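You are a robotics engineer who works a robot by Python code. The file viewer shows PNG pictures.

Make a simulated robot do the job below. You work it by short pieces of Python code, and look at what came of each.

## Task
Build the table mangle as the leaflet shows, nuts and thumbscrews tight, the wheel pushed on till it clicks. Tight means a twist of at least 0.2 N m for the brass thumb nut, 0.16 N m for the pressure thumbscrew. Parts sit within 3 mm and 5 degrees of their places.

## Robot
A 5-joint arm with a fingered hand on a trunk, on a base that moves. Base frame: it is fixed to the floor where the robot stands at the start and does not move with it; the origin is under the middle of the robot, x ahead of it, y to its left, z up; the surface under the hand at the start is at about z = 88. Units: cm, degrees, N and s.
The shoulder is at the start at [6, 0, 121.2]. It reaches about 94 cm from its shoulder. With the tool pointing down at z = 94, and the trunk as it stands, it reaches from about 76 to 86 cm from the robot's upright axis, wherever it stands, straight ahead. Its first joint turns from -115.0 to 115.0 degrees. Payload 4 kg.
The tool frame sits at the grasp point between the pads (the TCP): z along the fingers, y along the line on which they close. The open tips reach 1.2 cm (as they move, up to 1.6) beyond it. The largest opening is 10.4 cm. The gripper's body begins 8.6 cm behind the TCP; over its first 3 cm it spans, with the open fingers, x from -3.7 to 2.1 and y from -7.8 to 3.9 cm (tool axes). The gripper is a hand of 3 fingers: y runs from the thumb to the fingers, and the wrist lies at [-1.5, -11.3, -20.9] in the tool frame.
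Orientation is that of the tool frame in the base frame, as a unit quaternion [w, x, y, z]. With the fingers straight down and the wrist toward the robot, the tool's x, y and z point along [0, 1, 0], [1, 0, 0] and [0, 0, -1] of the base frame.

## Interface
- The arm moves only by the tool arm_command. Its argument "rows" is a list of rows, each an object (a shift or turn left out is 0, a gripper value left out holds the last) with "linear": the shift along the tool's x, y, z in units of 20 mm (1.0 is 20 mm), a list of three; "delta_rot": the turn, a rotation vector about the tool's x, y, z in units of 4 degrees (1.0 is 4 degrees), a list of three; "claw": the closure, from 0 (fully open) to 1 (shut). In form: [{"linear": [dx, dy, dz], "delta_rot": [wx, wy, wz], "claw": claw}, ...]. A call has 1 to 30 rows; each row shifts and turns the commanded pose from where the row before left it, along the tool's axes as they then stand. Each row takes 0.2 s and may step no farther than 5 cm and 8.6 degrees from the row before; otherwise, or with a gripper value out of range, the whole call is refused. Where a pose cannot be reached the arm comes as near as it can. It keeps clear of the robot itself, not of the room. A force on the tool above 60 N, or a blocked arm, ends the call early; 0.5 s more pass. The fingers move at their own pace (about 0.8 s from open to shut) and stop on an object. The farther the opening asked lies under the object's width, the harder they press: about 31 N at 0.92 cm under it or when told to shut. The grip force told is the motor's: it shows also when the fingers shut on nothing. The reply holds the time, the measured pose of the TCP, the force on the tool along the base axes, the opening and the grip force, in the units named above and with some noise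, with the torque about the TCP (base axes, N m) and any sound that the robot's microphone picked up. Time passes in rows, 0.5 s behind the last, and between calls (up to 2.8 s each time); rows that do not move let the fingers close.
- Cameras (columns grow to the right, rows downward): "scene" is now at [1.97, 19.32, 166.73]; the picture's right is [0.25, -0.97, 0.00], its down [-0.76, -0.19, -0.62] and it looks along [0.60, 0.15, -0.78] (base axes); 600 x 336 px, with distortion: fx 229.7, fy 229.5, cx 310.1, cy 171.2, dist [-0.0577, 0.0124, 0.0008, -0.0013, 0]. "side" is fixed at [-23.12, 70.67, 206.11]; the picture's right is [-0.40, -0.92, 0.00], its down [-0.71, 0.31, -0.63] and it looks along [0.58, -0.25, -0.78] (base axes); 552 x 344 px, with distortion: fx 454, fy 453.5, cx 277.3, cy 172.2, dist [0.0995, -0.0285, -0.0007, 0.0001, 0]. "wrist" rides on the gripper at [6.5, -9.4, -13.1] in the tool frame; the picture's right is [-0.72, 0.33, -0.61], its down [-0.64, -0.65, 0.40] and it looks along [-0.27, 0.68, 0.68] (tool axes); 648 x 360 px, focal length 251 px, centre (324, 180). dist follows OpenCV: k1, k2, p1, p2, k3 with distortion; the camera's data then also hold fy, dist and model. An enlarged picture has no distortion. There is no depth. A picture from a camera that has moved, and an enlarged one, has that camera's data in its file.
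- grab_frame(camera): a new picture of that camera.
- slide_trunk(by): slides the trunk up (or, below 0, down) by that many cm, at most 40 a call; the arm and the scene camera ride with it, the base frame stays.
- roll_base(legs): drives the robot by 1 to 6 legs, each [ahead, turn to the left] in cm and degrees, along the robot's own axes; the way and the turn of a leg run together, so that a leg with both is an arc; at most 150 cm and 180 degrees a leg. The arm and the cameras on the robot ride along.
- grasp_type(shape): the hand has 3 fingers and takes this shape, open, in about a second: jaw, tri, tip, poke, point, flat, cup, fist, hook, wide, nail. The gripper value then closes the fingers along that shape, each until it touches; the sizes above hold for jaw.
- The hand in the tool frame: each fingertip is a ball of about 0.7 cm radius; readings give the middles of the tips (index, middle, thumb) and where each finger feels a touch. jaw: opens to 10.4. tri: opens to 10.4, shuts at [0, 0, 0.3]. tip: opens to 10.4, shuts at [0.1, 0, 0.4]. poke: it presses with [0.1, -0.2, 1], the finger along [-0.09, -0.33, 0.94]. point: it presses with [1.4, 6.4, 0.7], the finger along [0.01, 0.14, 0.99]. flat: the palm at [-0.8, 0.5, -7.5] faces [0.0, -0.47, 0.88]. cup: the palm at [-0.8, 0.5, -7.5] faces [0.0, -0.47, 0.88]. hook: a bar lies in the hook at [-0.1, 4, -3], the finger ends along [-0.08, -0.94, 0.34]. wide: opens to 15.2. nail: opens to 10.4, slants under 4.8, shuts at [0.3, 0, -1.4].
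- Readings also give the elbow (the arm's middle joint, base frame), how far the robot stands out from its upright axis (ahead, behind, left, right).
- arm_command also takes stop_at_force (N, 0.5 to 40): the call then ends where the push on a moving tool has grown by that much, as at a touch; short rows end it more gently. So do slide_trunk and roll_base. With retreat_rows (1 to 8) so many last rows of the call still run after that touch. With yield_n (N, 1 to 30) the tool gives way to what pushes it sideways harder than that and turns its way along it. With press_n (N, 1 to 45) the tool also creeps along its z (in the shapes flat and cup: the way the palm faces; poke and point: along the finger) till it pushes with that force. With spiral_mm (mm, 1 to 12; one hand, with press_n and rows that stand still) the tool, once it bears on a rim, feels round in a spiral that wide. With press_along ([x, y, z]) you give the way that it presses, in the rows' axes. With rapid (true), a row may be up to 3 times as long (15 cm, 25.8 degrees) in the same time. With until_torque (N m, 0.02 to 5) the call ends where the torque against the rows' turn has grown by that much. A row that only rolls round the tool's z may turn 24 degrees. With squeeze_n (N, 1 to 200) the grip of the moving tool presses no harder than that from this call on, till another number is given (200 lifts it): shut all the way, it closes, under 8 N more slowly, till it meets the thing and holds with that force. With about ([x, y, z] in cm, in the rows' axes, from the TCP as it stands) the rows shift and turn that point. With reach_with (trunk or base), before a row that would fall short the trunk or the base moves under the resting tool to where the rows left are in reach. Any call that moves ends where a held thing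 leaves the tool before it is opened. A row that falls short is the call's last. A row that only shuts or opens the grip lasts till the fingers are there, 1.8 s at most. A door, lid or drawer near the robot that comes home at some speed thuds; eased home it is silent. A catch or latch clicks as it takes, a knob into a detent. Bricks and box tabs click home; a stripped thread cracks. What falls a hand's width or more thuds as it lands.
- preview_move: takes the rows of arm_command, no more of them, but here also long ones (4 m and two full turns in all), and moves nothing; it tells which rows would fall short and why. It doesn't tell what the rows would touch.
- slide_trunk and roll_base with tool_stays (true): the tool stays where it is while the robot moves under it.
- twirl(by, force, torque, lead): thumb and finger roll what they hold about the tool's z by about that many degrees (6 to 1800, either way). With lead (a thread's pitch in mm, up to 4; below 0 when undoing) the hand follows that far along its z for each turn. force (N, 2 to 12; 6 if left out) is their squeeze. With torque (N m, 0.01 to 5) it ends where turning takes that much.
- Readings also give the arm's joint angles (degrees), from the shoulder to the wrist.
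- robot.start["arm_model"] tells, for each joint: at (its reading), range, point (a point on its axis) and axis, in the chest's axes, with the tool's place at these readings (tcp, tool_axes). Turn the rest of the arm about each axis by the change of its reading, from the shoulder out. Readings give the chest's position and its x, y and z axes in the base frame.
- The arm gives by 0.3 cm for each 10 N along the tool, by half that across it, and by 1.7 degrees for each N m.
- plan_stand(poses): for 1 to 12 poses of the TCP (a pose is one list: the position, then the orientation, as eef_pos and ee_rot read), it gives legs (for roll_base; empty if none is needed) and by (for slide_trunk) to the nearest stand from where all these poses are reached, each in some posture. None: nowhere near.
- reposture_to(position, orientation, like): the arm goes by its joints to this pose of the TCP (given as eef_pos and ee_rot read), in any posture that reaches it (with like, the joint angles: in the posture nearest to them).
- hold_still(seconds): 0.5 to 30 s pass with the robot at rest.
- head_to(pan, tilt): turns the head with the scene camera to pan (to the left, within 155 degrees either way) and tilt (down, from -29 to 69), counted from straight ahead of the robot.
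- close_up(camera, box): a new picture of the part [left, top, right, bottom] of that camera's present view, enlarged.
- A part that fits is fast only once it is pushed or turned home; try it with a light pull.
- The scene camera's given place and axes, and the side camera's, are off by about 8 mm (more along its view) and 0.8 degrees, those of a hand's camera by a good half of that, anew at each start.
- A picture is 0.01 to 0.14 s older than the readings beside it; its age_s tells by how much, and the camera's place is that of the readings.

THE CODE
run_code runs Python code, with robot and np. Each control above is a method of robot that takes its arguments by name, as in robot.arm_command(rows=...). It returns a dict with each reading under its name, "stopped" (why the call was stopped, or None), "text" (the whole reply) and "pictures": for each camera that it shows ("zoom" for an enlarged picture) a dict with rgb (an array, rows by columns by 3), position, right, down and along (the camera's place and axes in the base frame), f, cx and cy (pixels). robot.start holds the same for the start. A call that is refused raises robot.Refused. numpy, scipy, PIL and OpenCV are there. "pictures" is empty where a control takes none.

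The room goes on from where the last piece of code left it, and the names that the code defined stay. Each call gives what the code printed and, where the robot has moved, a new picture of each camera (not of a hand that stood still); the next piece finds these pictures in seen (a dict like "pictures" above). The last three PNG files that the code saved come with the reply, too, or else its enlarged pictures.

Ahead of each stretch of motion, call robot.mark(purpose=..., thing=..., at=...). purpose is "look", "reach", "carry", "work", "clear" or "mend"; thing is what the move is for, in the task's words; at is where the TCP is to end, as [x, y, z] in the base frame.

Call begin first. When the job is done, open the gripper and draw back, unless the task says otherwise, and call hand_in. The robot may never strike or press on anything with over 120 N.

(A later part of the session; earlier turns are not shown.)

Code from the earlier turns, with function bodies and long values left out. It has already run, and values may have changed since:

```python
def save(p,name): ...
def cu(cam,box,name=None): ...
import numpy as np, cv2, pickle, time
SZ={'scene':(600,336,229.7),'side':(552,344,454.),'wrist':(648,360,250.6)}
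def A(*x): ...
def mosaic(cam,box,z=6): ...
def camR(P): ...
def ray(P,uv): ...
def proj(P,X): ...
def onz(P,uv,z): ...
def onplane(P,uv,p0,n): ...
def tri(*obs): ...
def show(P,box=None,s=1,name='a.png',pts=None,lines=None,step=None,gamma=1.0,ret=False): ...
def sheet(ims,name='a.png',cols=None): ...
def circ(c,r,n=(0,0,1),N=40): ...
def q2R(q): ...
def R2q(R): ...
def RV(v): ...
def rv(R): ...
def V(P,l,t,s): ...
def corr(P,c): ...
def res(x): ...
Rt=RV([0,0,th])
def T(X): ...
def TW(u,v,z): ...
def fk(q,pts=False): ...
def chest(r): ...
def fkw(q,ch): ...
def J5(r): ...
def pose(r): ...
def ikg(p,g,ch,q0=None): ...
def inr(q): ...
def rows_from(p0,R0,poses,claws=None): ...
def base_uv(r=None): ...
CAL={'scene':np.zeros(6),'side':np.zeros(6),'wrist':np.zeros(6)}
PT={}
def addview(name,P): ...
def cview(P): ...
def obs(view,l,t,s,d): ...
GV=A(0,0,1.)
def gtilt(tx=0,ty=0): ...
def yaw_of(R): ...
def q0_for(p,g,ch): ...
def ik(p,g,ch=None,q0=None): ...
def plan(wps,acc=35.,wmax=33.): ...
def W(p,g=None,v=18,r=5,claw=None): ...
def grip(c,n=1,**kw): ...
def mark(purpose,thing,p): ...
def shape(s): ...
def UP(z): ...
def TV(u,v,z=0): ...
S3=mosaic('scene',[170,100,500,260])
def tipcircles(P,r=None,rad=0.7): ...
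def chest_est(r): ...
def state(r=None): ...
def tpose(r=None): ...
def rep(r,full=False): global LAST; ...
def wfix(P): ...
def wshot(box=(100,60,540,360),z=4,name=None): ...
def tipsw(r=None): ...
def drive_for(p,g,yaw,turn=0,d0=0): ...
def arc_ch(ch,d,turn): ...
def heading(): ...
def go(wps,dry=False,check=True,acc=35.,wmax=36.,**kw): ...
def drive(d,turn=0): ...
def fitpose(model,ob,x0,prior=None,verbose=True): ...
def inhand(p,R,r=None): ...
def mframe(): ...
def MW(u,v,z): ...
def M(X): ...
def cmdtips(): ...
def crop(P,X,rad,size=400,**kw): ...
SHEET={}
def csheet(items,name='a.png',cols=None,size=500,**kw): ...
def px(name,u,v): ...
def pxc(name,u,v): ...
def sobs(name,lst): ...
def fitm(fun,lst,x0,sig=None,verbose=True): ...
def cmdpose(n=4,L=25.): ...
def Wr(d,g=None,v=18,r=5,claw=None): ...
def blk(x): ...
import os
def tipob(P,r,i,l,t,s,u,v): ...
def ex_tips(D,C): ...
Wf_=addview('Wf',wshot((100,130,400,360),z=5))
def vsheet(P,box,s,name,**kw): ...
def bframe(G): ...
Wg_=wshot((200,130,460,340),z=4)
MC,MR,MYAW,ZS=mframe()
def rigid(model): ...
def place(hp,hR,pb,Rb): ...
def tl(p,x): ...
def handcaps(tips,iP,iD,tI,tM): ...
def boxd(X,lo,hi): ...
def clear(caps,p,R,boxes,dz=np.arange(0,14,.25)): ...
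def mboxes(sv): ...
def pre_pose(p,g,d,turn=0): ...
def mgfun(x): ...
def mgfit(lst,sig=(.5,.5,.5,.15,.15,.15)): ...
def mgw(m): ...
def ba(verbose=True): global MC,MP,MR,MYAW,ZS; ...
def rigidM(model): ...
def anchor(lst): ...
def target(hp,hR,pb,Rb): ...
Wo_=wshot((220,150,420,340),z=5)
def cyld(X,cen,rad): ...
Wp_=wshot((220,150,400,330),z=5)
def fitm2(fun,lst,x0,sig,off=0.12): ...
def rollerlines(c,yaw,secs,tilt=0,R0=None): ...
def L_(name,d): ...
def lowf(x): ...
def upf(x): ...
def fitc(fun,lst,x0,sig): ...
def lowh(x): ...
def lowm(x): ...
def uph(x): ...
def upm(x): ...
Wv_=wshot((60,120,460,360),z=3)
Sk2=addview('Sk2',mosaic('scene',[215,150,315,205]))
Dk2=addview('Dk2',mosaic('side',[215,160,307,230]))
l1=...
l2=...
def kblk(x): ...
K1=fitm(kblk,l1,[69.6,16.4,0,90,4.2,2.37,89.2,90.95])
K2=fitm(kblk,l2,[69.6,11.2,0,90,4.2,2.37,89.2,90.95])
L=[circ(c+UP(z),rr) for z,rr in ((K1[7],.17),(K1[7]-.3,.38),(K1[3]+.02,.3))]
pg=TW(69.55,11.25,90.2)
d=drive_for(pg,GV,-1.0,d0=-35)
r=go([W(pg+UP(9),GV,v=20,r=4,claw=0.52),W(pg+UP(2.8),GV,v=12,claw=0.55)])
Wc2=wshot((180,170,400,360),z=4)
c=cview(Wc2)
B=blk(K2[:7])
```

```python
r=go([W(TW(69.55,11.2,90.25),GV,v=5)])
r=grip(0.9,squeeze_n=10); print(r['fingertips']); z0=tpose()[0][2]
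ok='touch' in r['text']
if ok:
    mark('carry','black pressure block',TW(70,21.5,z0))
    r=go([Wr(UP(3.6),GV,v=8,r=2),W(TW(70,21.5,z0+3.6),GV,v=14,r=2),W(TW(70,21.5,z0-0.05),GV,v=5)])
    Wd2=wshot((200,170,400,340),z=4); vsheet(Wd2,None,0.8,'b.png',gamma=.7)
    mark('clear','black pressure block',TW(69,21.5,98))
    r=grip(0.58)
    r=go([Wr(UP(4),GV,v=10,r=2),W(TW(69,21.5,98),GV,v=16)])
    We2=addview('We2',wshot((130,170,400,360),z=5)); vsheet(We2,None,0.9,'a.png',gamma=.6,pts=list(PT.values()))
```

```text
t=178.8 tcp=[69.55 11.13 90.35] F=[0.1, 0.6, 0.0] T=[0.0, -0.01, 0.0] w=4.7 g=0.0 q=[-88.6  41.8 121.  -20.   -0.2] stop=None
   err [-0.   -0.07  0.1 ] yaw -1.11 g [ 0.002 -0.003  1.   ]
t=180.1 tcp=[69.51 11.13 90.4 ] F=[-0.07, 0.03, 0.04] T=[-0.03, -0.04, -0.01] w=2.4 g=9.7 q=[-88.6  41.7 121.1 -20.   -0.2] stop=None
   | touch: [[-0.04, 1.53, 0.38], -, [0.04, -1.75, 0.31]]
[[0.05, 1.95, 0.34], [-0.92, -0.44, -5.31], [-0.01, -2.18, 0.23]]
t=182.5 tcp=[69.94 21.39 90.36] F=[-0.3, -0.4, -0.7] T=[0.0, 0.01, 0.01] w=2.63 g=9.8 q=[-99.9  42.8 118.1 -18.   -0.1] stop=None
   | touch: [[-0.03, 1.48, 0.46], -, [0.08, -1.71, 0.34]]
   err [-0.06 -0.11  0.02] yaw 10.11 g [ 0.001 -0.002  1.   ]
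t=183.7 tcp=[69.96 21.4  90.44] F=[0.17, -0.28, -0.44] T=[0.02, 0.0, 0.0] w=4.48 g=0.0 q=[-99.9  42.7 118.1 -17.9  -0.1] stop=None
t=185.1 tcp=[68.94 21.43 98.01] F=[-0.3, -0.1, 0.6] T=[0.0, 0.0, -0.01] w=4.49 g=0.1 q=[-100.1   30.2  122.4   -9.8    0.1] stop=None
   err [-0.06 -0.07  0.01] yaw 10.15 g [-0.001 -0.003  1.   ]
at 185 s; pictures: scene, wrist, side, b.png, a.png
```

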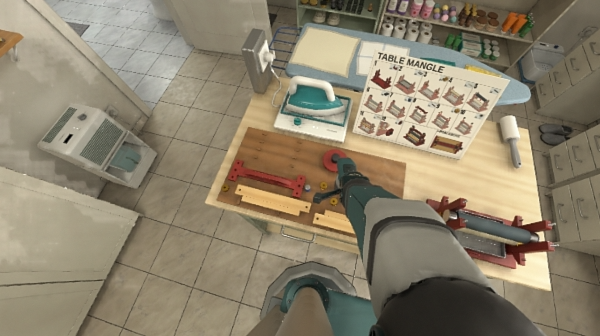

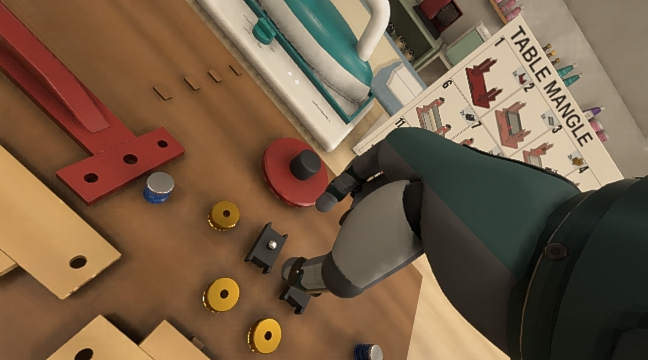

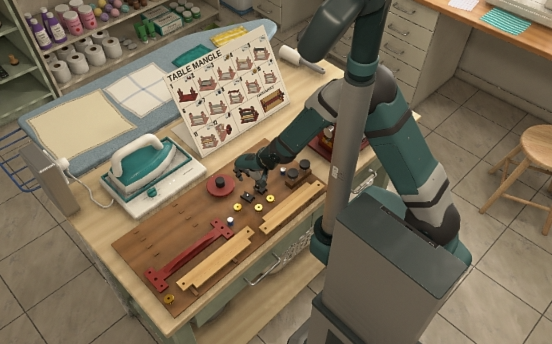

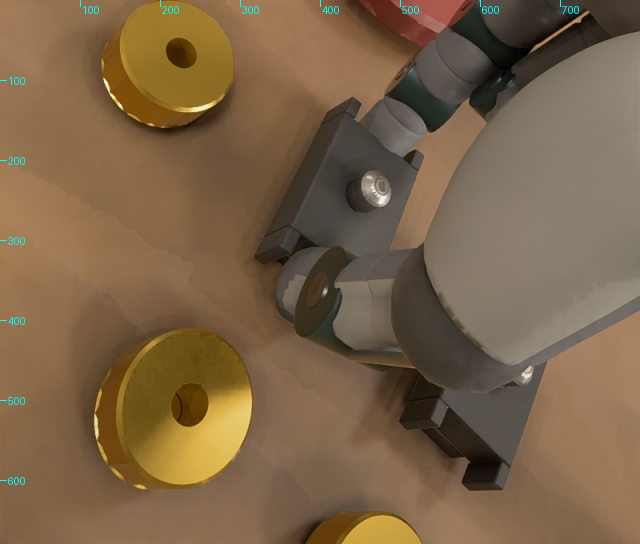

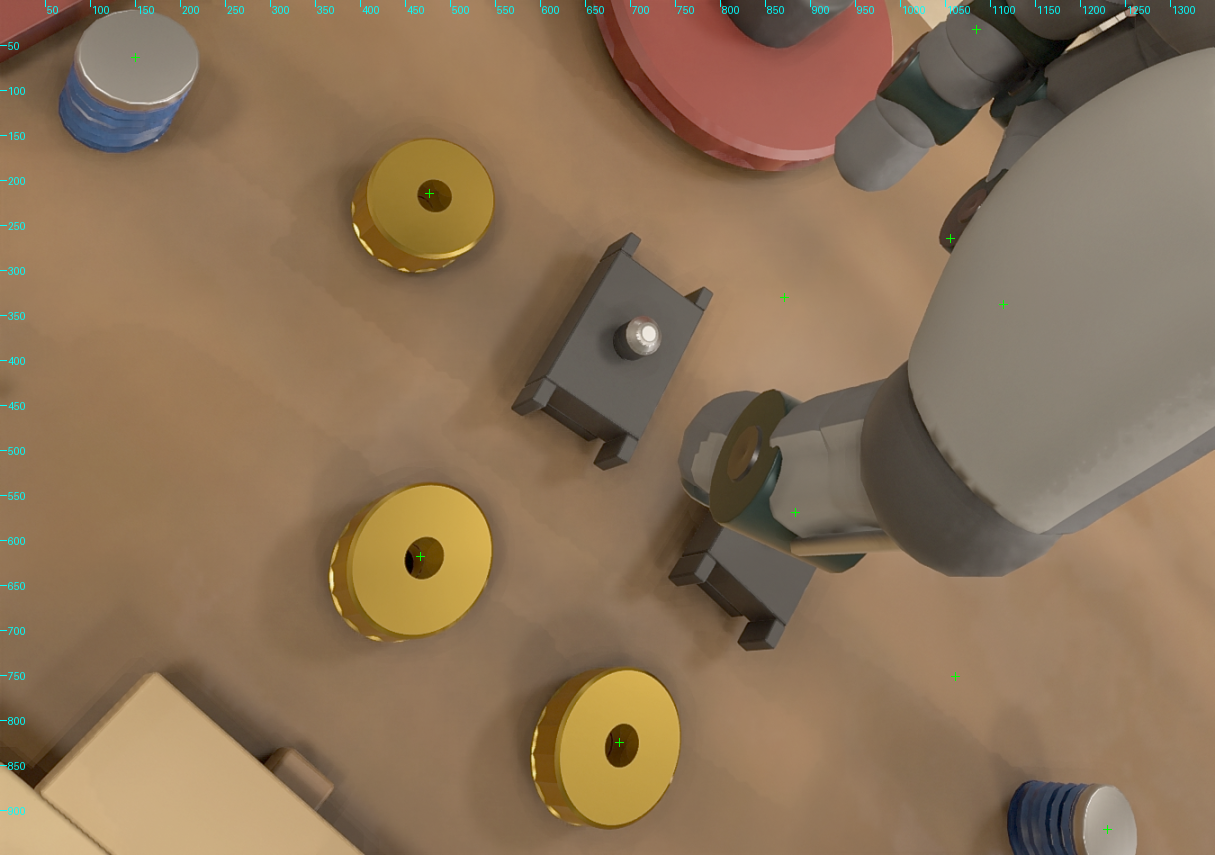

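```python
sobs('a.png',[('n2',434,196),('n3',424,558),('n4',621.5,745),('sp1',138,57)])
ba(['We2']); ZP=ZS-1.78; ZF=ZS-13.5
KB={}
for a,sa in (('F',1),('N',-1)):
    for b,sb in (('L',1),('R',-1)):
        KB[b+a]=A(sa*2.06,sb*1.18,1.6); KB[b+a+'b']=A(sa*2.06,sb*1.18,0.6); KB[b+a+'w']=A(sa*1.55,sb*1.18,1.6); KB[b+a+'i']=A(sa*2.06,sb*.88,1.6)
KB['P']=A(0,0,2.33)
def flat(model): return lambda x:{k:TW(x[0],x[1],x[2])+Rt@RV([0,0,x[3]])@v for k,v in model.items()}
K2=fitm(flat(KB),L_('a.png',{'LF':(631,232),'RF':(713,293),'LN':(529,398),'RN':(626,462),'LNb':(511,408),'RNb':(604,470),'P':(648,333),'LFw':(619,252),'RFw':(701,312)}),[70,21.4,88.7,11],[1,1,.05,10])
SHEET['c2']=([(Wc2,0,0,1,1)],1,10**5,10**5)
K1=fitm(flat(KB),L_('c2',{'LF':(237,4),'RF':(336,77),'LN':(105,181),'RN':(219,256),'LNb':(89,190),'RNb':(204,266),'P':(251,104)})+L_('a.png',{'LN':(699,568),'RN':(773,648),'LNb':(668,577)}),[69.5,16.4,88.7,0],[1,1,.05,10])
GK=gtilt(0,-33)
def kgrasp(K,al=1.68):
    c=TW(K[0],K[1],0); R=Rt@RV([0,0,K[3]]); return c+R@A(al-0.17,0,88.72+1.12+0.28)
for K,dl in ((K1,3),(K2,0)): print(drive_for(kgrasp(K),GK,-90+K[3]+dl,d0=-60))
for f in ('a.png','b.png'): os.remove(f)
```

```text
cost 61.0 n 646 frame [ 65.764 -24.138 106.467  -1.062] wrist [ 0.42  -0.449 -0.64  -0.255  0.134 -0.099]
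  We2 [-0.04 -0.01  0.01  0.01 -0.01 -0.  ] rms 1.0 max n2 1.5
fit [69.78 21.5  88.72 10.82] res [-0.9  0.3 -0.7  0.8  1.6 -0.4  0.7 -0.  -0.1 -0.6  0.1 -0.4 -1.9  0.6 -0.2 -0.8  1.2  0.6]
fit [69.49 16.24 88.64  0.77] res [ 0.2  0.6 -0.6  1.7  0.3 -7.2  3.1 -4.7 -0.6 -2.2 -0.6 -2.1 -2.2  0.7 -2.4  3.9  1.1  2.1  1.8  0.7]
(-63.12, array([-39.5,  70.7,  63.6,  -2.2,  47.2]), np.float64(0.0), array([ 18.53,  79.94, 121.2 ]))
(-55.71, array([-46.6,  59.2,  90. , -17.1,  47.2]), np.float64(0.0), array([ 18.54,  72.53, 121.2 ]))
at 185 s; pictures: none, as the robot has not moved
```

```python
pg=kgrasp(K2); R=Rt@RV([0,0,K2[3]])
mark('reach','black pressure block',pg)
d=drive_for(pg,GK,-90+K2[3]+1,d0=-60); r=drive(d[0],0); print(drive_for(pg,GK,-90+K2[3]+1))
r=go([W(pg+R@A(-1.5,5,9),GK,v=24,r=6,claw=0.62),W(pg+UP(2.6),GK,v=12,claw=0.65)],wmax=40)
print(r['fingertips'])
Wg2=wshot((200,150,420,340),z=5); c=cview(Wg2); B=flat(KB)(K2)
vsheet(Wg2,None,1,'a.png',gamma=.7,lines=tipcircles(c)+[[B['LF'],B['RF'],B['RN'],B['LN'],B['LF']]],pts=list(PT.values()))
Sg2=mosaic('scene',[470,185,570,255]); Dg2=mosaic('side',[200,150,290,230])
csheet([(Sg2,pg+UP(3),7),(Dg2,pg+UP(3),7)],'b.png',2,size=550,gamma=.7)
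```

```text
t=188.5 tcp=[68.81 75.77 98.04] F=[-0.6, -0.2, 0.5] T=[-0.02, 0.02, 0.03] w=4.49 g=0.1 q=[-100.1   30.2  122.3   -9.7    0.1] stop=None
   base [ 18.49  71.02 121.2 ] -89.72
(0.11, array([-47.4,  58.2,  92.5, -18.6,  47.2]), np.float64(0.0), array([ 18.49,  70.92, 121.2 ]))
t=192.5 tcp=[71.24 21.85 92.65] F=[-0.1, 0.4, 0.5] T=[0.04, -0.02, 0.02] w=3.78 g=0.0 q=[-47.4  54.7  94.1 -16.8  47. ] stop=None
   err [-0.03  0.07 -0.07] yaw -78.07 g [-0.543 -0.002  0.839]
[[-0.05, 2.58, 0.35], [-0.96, -0.38, -4.66], [0.02, -2.72, 0.34]]
at 192 s; pictures: scene, wrist, side, a.png, b.png
```

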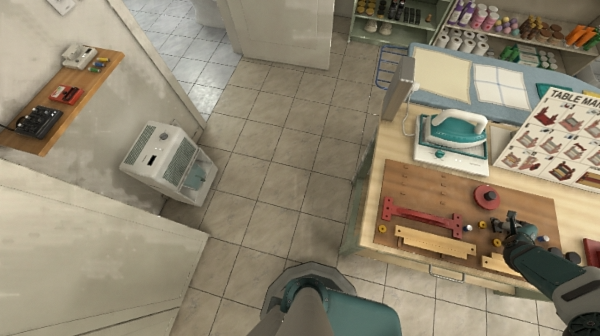

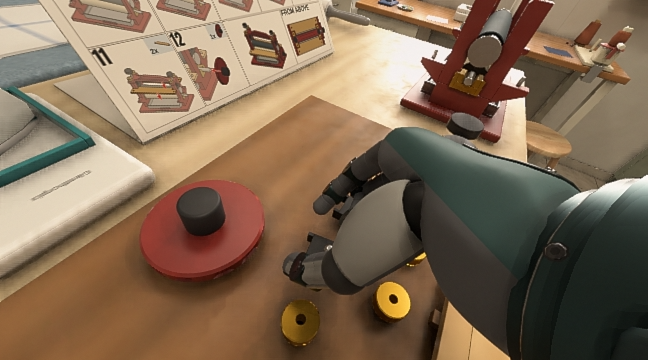

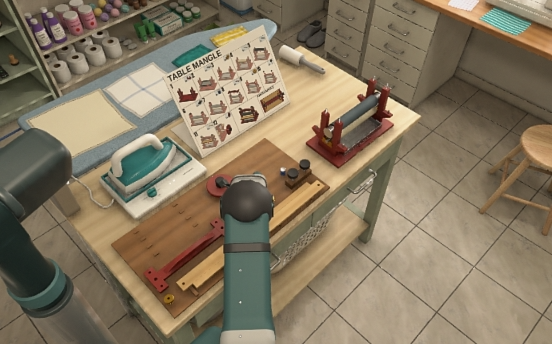

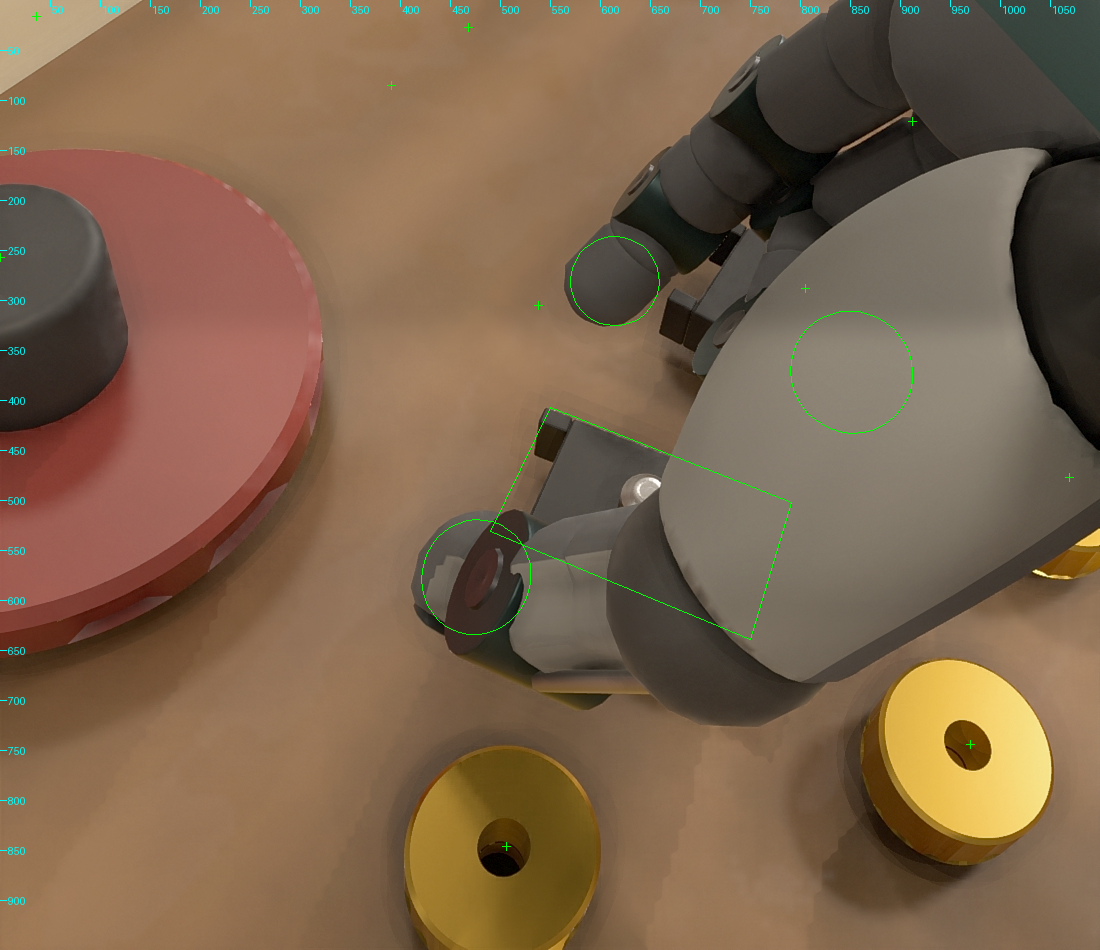

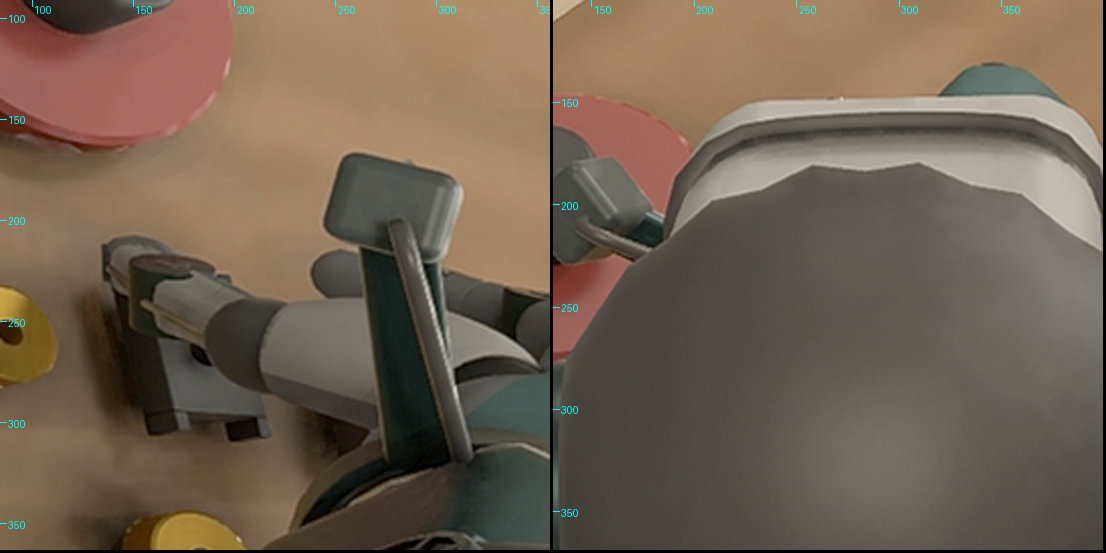

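```python
r=go([W(pg+Rt@A(-0.02,-0.04,0.03),GK,v=2.5)],stop_at_force=4)
r=grip(0.95,squeeze_n=14); print(r['fingertips'])
Wh2=wshot((240,190,380,310),z=6); vsheet(Wh2,None,0.8,'b.png',gamma=.6)
mark('carry','black pressure block',MW(1.5,11.8,101.5))
r=go([Wr(UP(2.5),v=5)]); print(r['fingertips'])
Wi2=wshot((240,190,380,310),z=6); vsheet(Wi2,None,1,'a.png',gamma=.6)
Sg2=mosaic('scene',[470,185,570,255]); csheet([(Sg2,pg+UP(2),5)],'c.png',1,size=650,gamma=.6)
```

```text
t=194.1 tcp=[71.18 21.69 90.13] F=[-0.8, -0.7, 0.4] T=[0.0, 0.0, 0.0] w=3.78 g=0.1 q=[-47.3  58.2  92.4 -18.6  47. ] stop=None
   err [-0.06 -0.05 -0.02] yaw -78.17 g [-0.543 -0.002  0.839]
t=195.4 tcp=[71.18 21.7  90.12] F=[-0.03, -0.07, 0.02] T=[0.01, 0.0, -0.02] w=1.63 g=14.3 q=[-47.3  58.2  92.4 -18.6  47. ] stop=None
   | touch: [[0.05, 0.98, 0.39], -, [0.0, -1.28, 0.23]]
[[-0.03, 1.46, 0.42], [-0.8, -0.32, -5.19], [0.09, -1.8, 0.32]]
t=196.7 tcp=[71.08 21.63 92.72] F=[0.7, -0.4, -1.0] T=[-0.02, -0.02, 0.02] w=1.54 g=13.8 q=[-47.2  54.6  94.1 -16.7  46.9] stop=None
   | touch: [[0.0, 1.16, 0.4], -, [0.03, -1.26, 0.24]]
   err [-0.15 -0.08  0.05] yaw -78.2 g [-0.543 -0.003  0.84 ]
[[-0.03, 1.46, 0.42], [-0.78, -0.17, -5.91], [0.09, -1.8, 0.32]]
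at 197 s; pictures: scene, wrist, side, b.png, a.png, c.png
```

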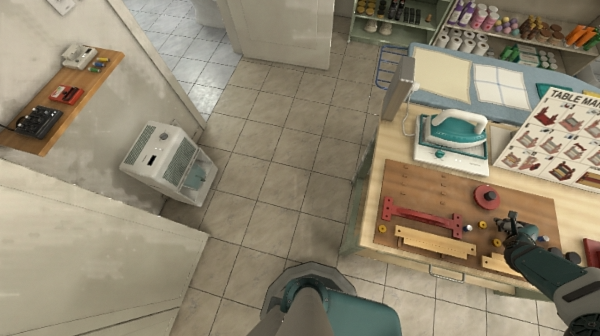

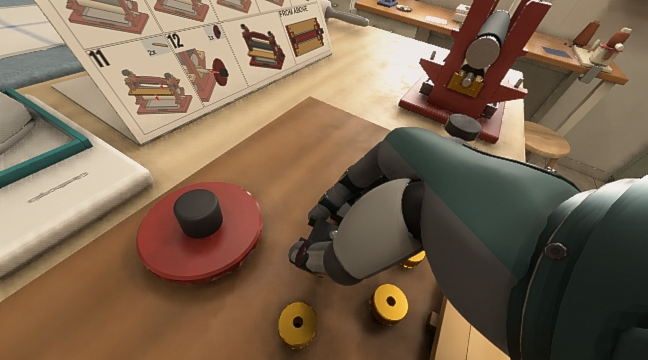

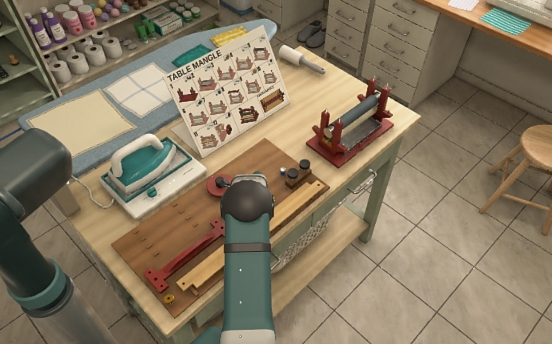

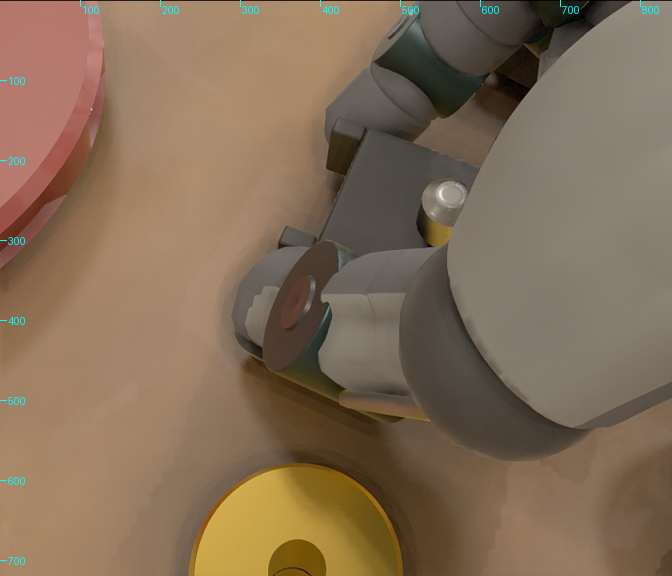

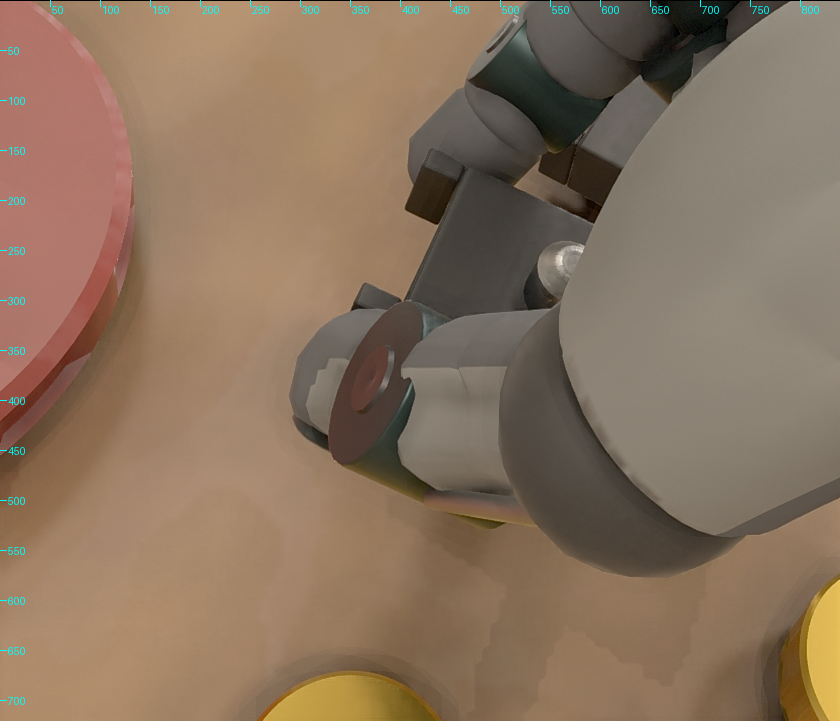

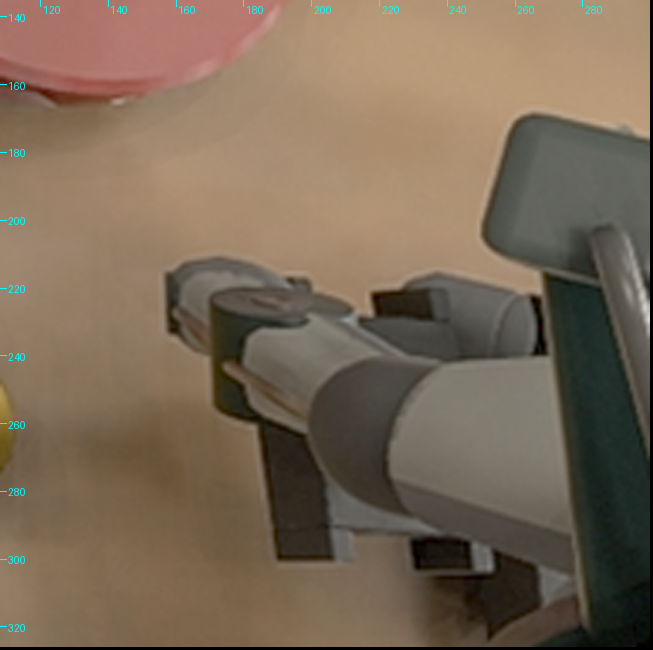

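```python
KB['RFib']=A(2.06,-.88,0.6)
lb=L_('a.png',{'RF':(431,148),'RFi':(421,167),'RFib':(405,209),'RFw':(466,168),'LFi':(364,283),'P':(570,259)})+L_('c.png',{'LN':(334,560),'LNb':(277,561),'RN':(497,573),'RF':(449,291)})
x0=np.r_[69.7,21.45,91.3,0,-8,11]
x=fitm2(rigid(KB),lb,x0,[.3,.3,.3,4,10,4])
r=grip(1.0,n=2,squeeze_n=28); print(r['fingertips'])
Wi3=wshot((240,190,380,310),z=6); vsheet(Wi3,None,1,'b.png',gamma=.6)
for f in ('a.png','c.png'): os.remove(f)
```

```text
fit [69.84 21.47 91.06  1.4  -6.68 11.04] off [ 0.04 -0.04] res [-0.6  0.2  0.  -0.4 -0.   0.2  1.1 -1.5 -0.4 -0.8  0.   3.5  0.7 -0.1  1.5  0.1 -0.9 -0.5 -1.5  0.6]
t=197.4 tcp=[71.1  21.77 92.66] F=[0.44, -0.05, -0.85] T=[-0.01, 0.02, 0.01] w=1.38 g=28.4 q=[-47.3  54.6  94.2 -16.7  47. ] stop=None
   | touch: [[0.08, 1.08, 0.36], -, [0.06, -1.32, 0.35]]
[[0.09, 1.53, 0.39], [-0.73, -0.1, -5.78], [-0.1, -1.69, 0.33]]
at 197 s; pictures: scene, wrist, side, b.png
```

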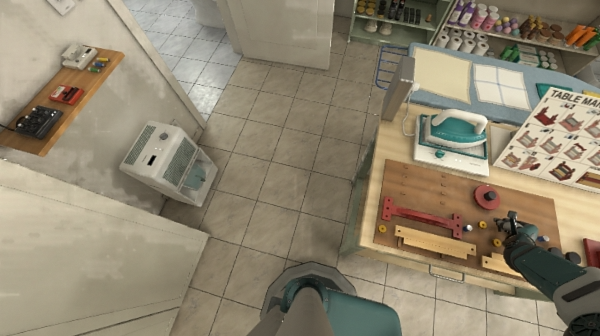

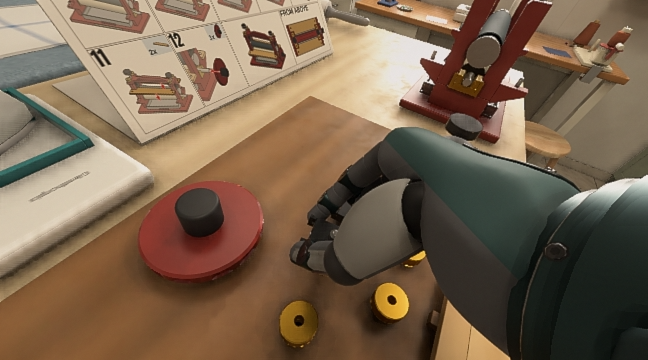

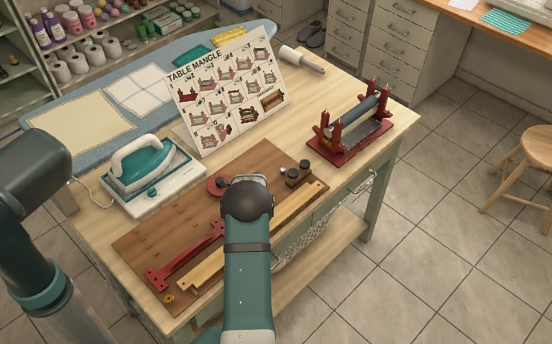

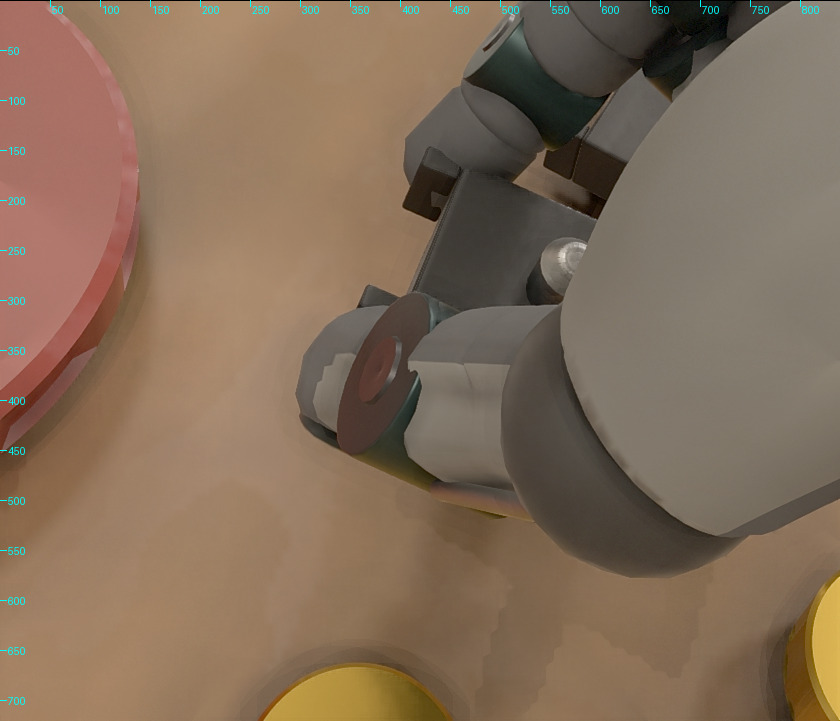

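```python
lb=L_('b.png',{'RF':(430,146),'RFi':(419,166),'RFib':(403,206),'RFw':(464,168),'LFi':(370,285),'P':(573,256)})
x2=fitm2(rigid(KB),lb,x+A(0,.1,-.05,0,0,0),[.06,.06,.06,1.5,1.5,1.5]); os.remove('b.png')
hp,hR=inhand(Rt@x2[:3],Rt@RV(x2[3:6])); SV=11.8
Rk=MR@RV([0,-7,0])
ph,gh,yw=place(hp,hR,MW(0,SV,107.6),Rk); d=drive_for(ph,gh,yw,d0=15); pp=pre_pose(ph,gh,d[0]); print(gh,yw,d,T(pp))
r=go([Wr(UP(7),v=14,r=4),W(pp,gh,v=20)])
r=drive(d[0],0)
p,g,ey=target(hp,hR,MW(0,SV,107.2),Rk); p2,g,ey=target(hp,hR,MW(0,SV,ZP-0.1),Rk); print(ey)
r=go([W(p,g,v=5,r=0.5),W(p2,g,v=2.5)],stop_at_force=4)
Wk_=wshot((240,190,380,330),z=6); Sk_=mosaic('scene',[500,195,600,265]); Dk_=mosaic('side',[305,95,385,150])
X=MW(0,SV,ZP)
vsheet(Wk_,None,1.1,'a.png',gamma=0.6); csheet([(Sk_,X,5),(Dk_,X,5)],'b.png',2,size=560,gamma=0.6)
```

```text
fit [69.85 21.52 91.02  1.49 -6.48 13.77] off [] res [-1.6  0.6  0.2 -0.3  0.4  1.7  1.1 -3.2 -1.  -0.8  0.7  1.3]
[-0.549 -0.012  0.836] -93.06533293128949 (7.98, array([-32.4,  66.7,  38.1,  26.5,  46.9]), np.float64(0.0), array([ 18.51,  62.99, 121.2 ])) [ 67.2   -4.42 109.26]
t=200.4 tcp=[ 67.26  -4.37 109.26] F=[0.2, 0.1, -1.4] T=[0.01, 0.03, 0.02] w=1.38 g=27.7 q=[-32.4  66.8  37.8  26.8  47. ] stop=None
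   | touch: [[0.04, 1.14, 0.39], -, [-0.03, -1.28, 0.29]]
   err [ 0.05  0.05 -0.  ] yaw -93.07 g [-0.548 -0.011  0.836]
t=201.5 tcp=[ 67.36 -12.32 109.38] F=[-0.1, 0.3, -0.8] T=[-0.05, -0.03, -0.02] w=1.37 g=28.1 q=[-32.4  66.8  37.8  26.7  47. ] stop=None
   | touch: [[0.07, 1.24, 0.39], -, [0.19, -1.15, 0.29]]
   base [ 18.53  63.07 121.2 ] -89.71
-0.07
t=203.3 tcp=[ 67.23 -12.4  106.29] F=[-0.4, 0.1, -1.7] T=[-0.03, 0.02, 0.02] w=1.37 g=28.3 q=[-32.3  68.7  39.   23.6  46.9] stop=None
   | touch: [[0.11, 1.18, 0.41], -, [0.08, -1.19, 0.33]]
   err [-0.01  0.    0.05] yaw -93.11 g [-0.548 -0.013  0.836]
Traceback (most recent call last):
  File "code96", line 13, in <module>
    vsheet(Wk_,None,1.1,'a.png',gamma=0.6); csheet([(Sk_,X,5),(Dk_,X,5)],'b.png',2,size=560,gamma=0.6)
                                            ~~~~~~^^^^^^^^^^^^^^^^^^^^^^^^^^^^^^^^^^^^^^^^^^^^^^^^^^^^
cv2.error: OpenCV(4.12.0) /io/opencv/modules/imgproc/src/resize.cpp:4208: error: (-215:Assertion failed) !ssize.empty() in function 'resize'
at 206 s; pictures: scene, wrist, side, a.png
```

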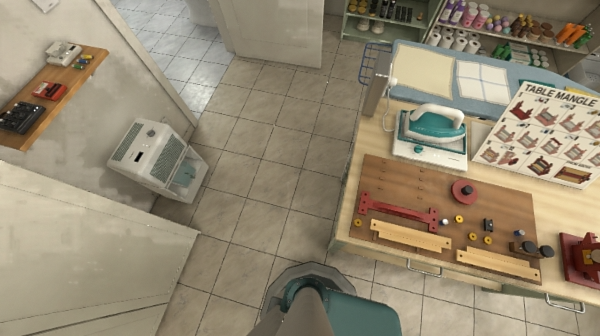

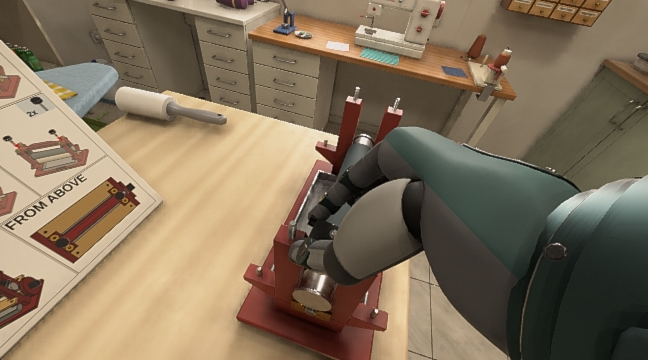

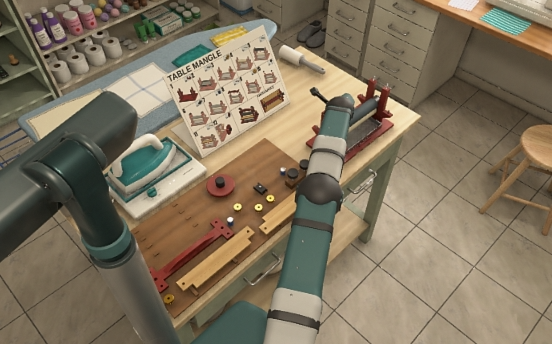

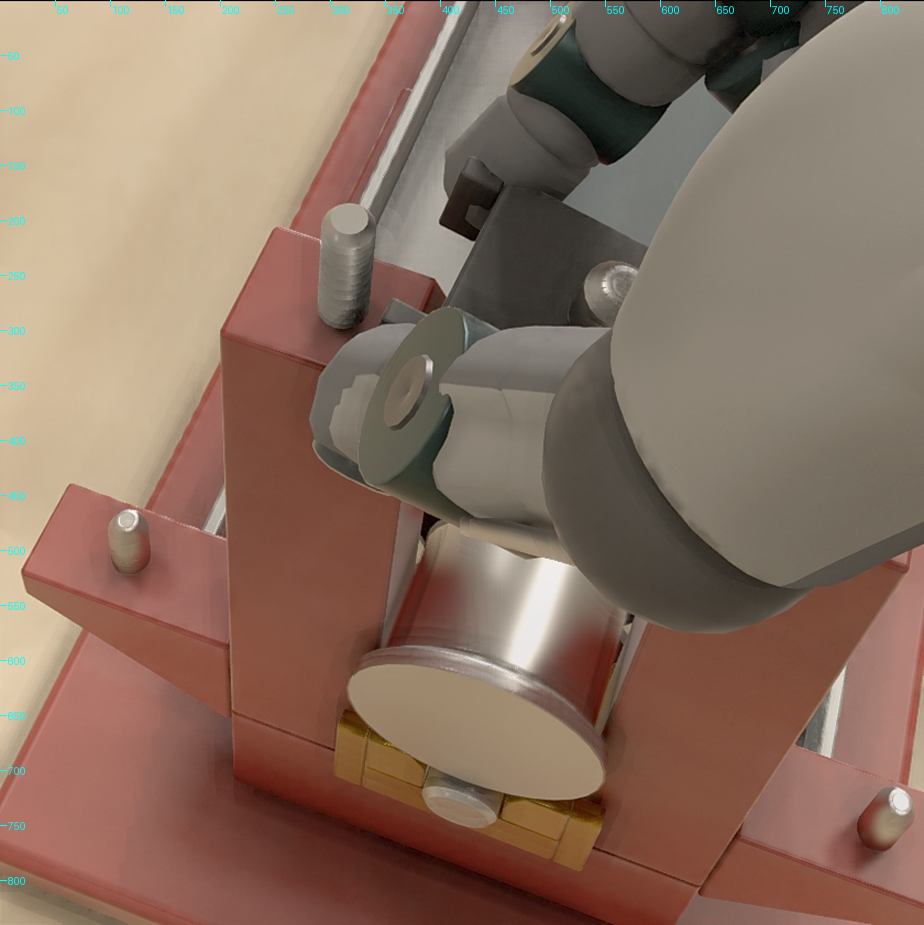

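```python
mark('look','black pressure block',tpose()[0])
r=rep(robot.head_to(pan=62,tilt=55))
def boxaround(cam,X,w,h):
    P=robot.grab_frame(camera=cam)['pictures'][cam]; u,v=proj(corr(P,CAL[cam]),X); Wd,H,_=SZ[cam]
    if cam!='wrist':
        x,y=(u-P['cx'])/P['f'],(v-P['cy'])/P['f']; r2=x*x+y*y; k=1+P['dist'][0]*r2+P['dist'][1]*r2*r2; u,v=P['cx']+P['f']*x*k,P['cy']+P['f']*y*k
    u=min(max(u,w/2),Wd-w/2); v=min(max(v,h/2),H-h/2); return [u-w/2,v-h/2,u+w/2,v+h/2]
def shot(cam,X,w=None,h=None):
    Wd,H,_=SZ[cam]; return mosaic(cam,boxaround(cam,X,w or Wd/6,h or H/6))
Sk_=shot('scene',X); Dk_=shot('side',X)
csheet([(Sk_,X,5),(Dk_,X,5)],'b.png',2,size=560,gamma=0.6)
```

```text
t=207.2 tcp=[ 67.23 -12.4  106.29] F=[-0.6, 0.2, -0.7] T=[-0.01, -0.02, 0.01] w=1.37 g=27.3 q=[-32.3  68.7  39.   23.6  46.9] stop=None
   | touch: [[0.02, 1.12, 0.33], -, [0.05, -1.19, 0.29]]
at 207 s; pictures: scene, wrist, side, b.png
```

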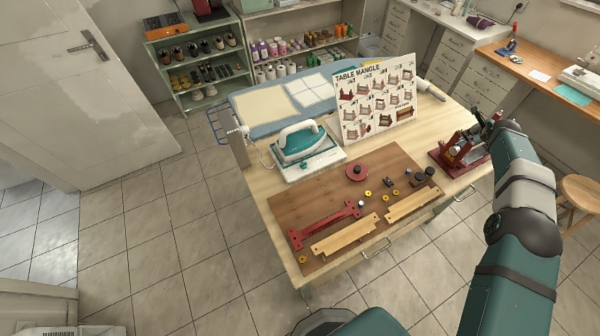

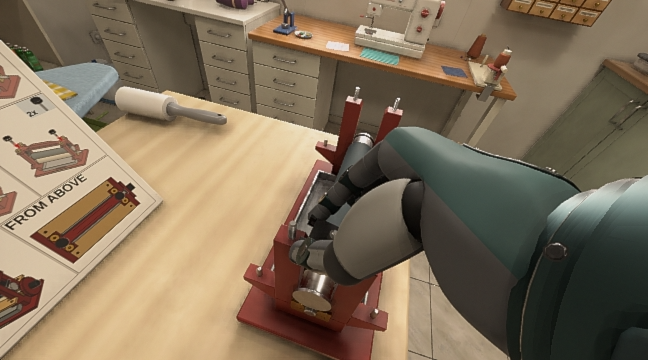

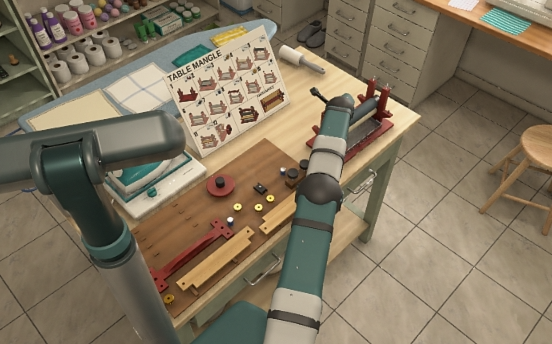

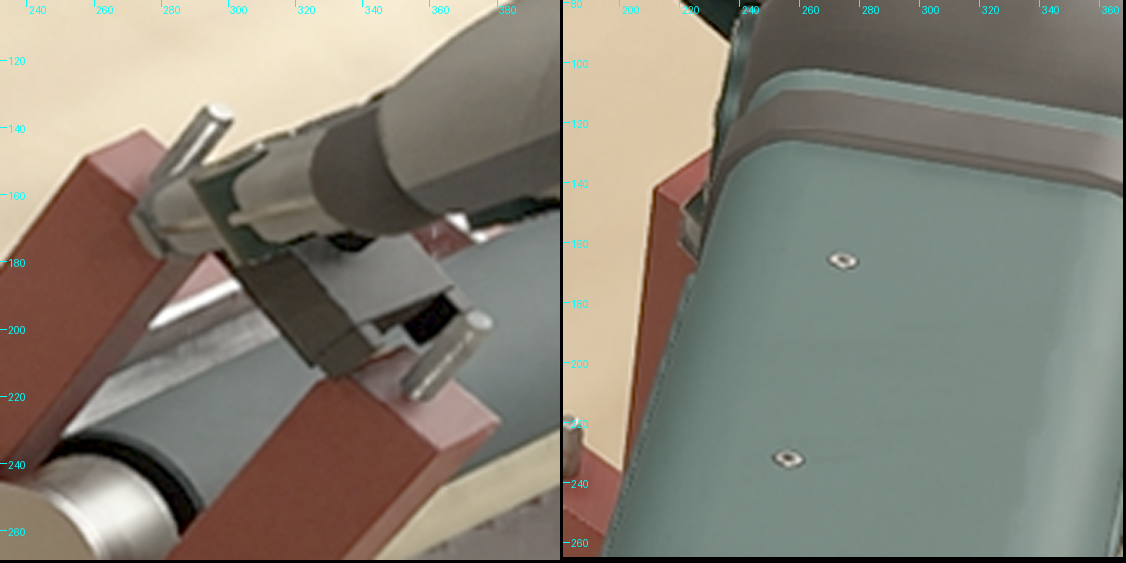

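```python
anchor([('a.png',)+x for x in [('sLF',350,218),('oLFl',220,333),('oLFr',276,228),('cLFr',433,279),('dLF',128,519),('dLN',900,801),('tLFl',22,574),('tLFr',70,484),('oLNl',909,569)]]+[('b.png',)+x for x in [('sLF',219,112),('sLN',479,319),('oLFl',85,157),('oLFr',142,130),('oLNl',440,450),('oLNr',499,422)]])
KB['LNwb']=A(-1.55,1.18,.6); KB['RNib']=A(-2.06,-.88,.6); KB['RNwi']=A(-1.55,-.88,1.6)
lb=L_('a.png',{'RF':(472,156),'RFi':(461,178),'RFib':(440,223),'RFw':(506,182),'LFi':(395,297),'P':(622,281)})+L_('b.png',{'LN':(377,349),'LNb':(331,379),'LNw':(355,327),'LNwb':(309,363),'RNib':(427,343),'RNwi':(446,290)})
P,R=tpose(); x0=np.r_[M(P+R@hp),rv(MR.T@R@hR)]; print(x0)
xb=fitm2(rigidM(KB),lb,x0,[.3,.3,.3,4,4,4],off=0.02)
D=rigidM(KB)(xb); print({k:M(D[k]) for k in ('LFb','RFb','LNb','RNb')},ZP)
csheet([(Wk_,X+UP(1),3),(Sk_,X+UP(1),3.5)],'c.png',2,size=560,gamma=0.6,lines=[[D[k] for k in ('LF','RF','RN','LN','LF','LFb','LNb','LN')],[D[k] for k in ('LNb','RNb','RN')]])
for f in ('a.png','b.png'):
    if os.path.exists(f): os.remove(f)
```

```text
anchor wrist shift(M) [ 0.   -0.03  0.02] [0.02 0.01 0.04] res [-0.1  0.9  0.1 -0.4 -0.  -0.8  0.6 -0.   0.1  0.7  0.   0.3 -0.4 -0.8 -0.1 -0.3 -0.3  0.2]
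anchor scene shift(M) [0.03 0.01 0.  ] [ 0.02 -0.03 -0.02] res [ 0.1  0.2 -0.5  0.5 -0.5 -0.4  0.5 -0.5 -0.2  0.2  0.6 -0.3]
[ -0.02   11.8   104.64   -0.016  -6.979  -0.044]
fit [  0.15  11.54 104.3    0.27  -7.85  -2.07] off [0.03 0.03] res [-1.5  0.8 -0.6 -0.6  1.   0.1  2.2 -3.5  2.6  1.8 -0.4  0.3 -1.4 -0.8  1.5  0.6 -0.6 -0.9  2.3 -2.1 -3.1  0.7 -2.7 -0.4]
{'LFb': array([  2.15,  12.64, 105.18]), 'RFb': array([  2.06,  10.28, 105.16]), 'LNb': array([ -1.93,  12.79, 104.62]), 'RNb': array([ -2.01,  10.43, 104.6 ])} 104.68664117776156
at 207 s; pictures: c.png
```

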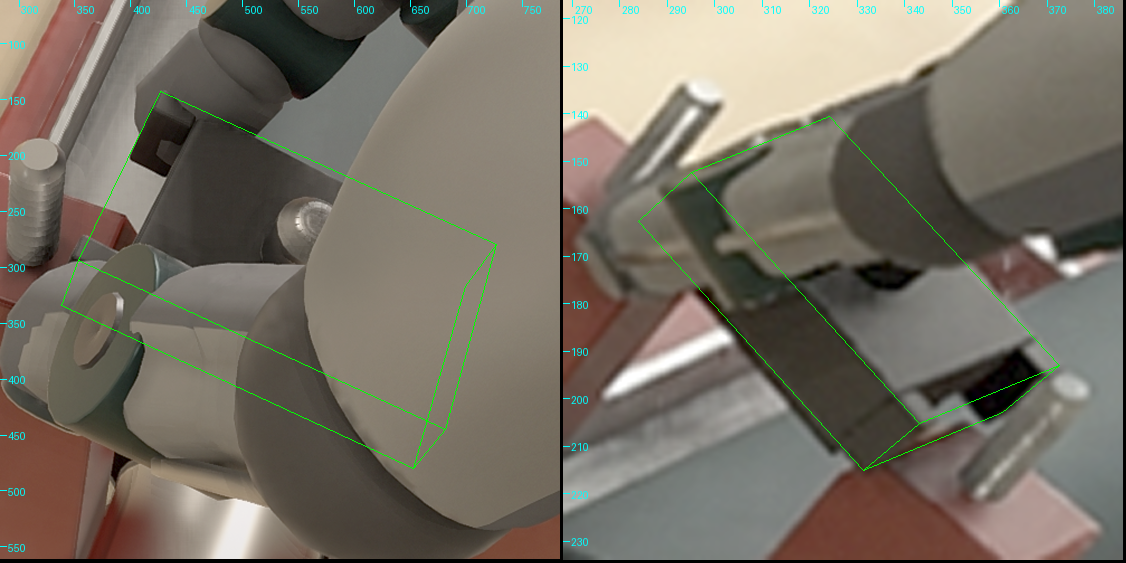

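```python
tw=A([M(t) for t in tipsw()]); print(tw,(tw[0]+tw[2])/2)
mark('carry','black pressure block',MW(1.5,11.8,101.5))
r=go([Wr(MR@A(-0.05,-0.1,-0.05),v=1.5,r=0.03),Wr(MR@A(-0.05,-0.08,-1.9),v=1.5)],stop_at_force=4)
print(M(tpose()[0]))
Wk_=wshot((240,190,380,330),z=6); Sk_=shot('scene',X)
csheet([(Wk_,X,3),(Sk_,X,3.5)],'c.png',2,size=560,gamma=0.6)
```

```text
[[  1.47  10.21 105.99]
 [ -2.59  12.17 110.81]
 [  1.42  13.45 106.05]] [  1.445  11.83  106.02 ]
t=208.8 tcp=[ 67.25 -12.46 105.55] F=[0.0, -1.1, 0.8] T=[-0.01, -0.01, 0.02] w=1.37 g=28.2 q=[-32.3  69.6  38.5  23.2  46.9] stop=stopped in row 6: the force on the tool changed by as much as was asked; the commanded pose now lies on the row's line, as far along as the tool got
   | touch: [[-0.05, 1.28, 0.45], -, [0.04, -1.19, 0.27]]
   | stopped in row 6: the force on the tool changed by as much as was asked; the commanded pose now lies on the row's line, as far along as the tool got
   err [0.07 0.   1.23] yaw -93.11 g [-0.549 -0.013  0.836]
[  1.27  11.7  105.55]
at 209 s; pictures: scene, wrist, side, c.png
```

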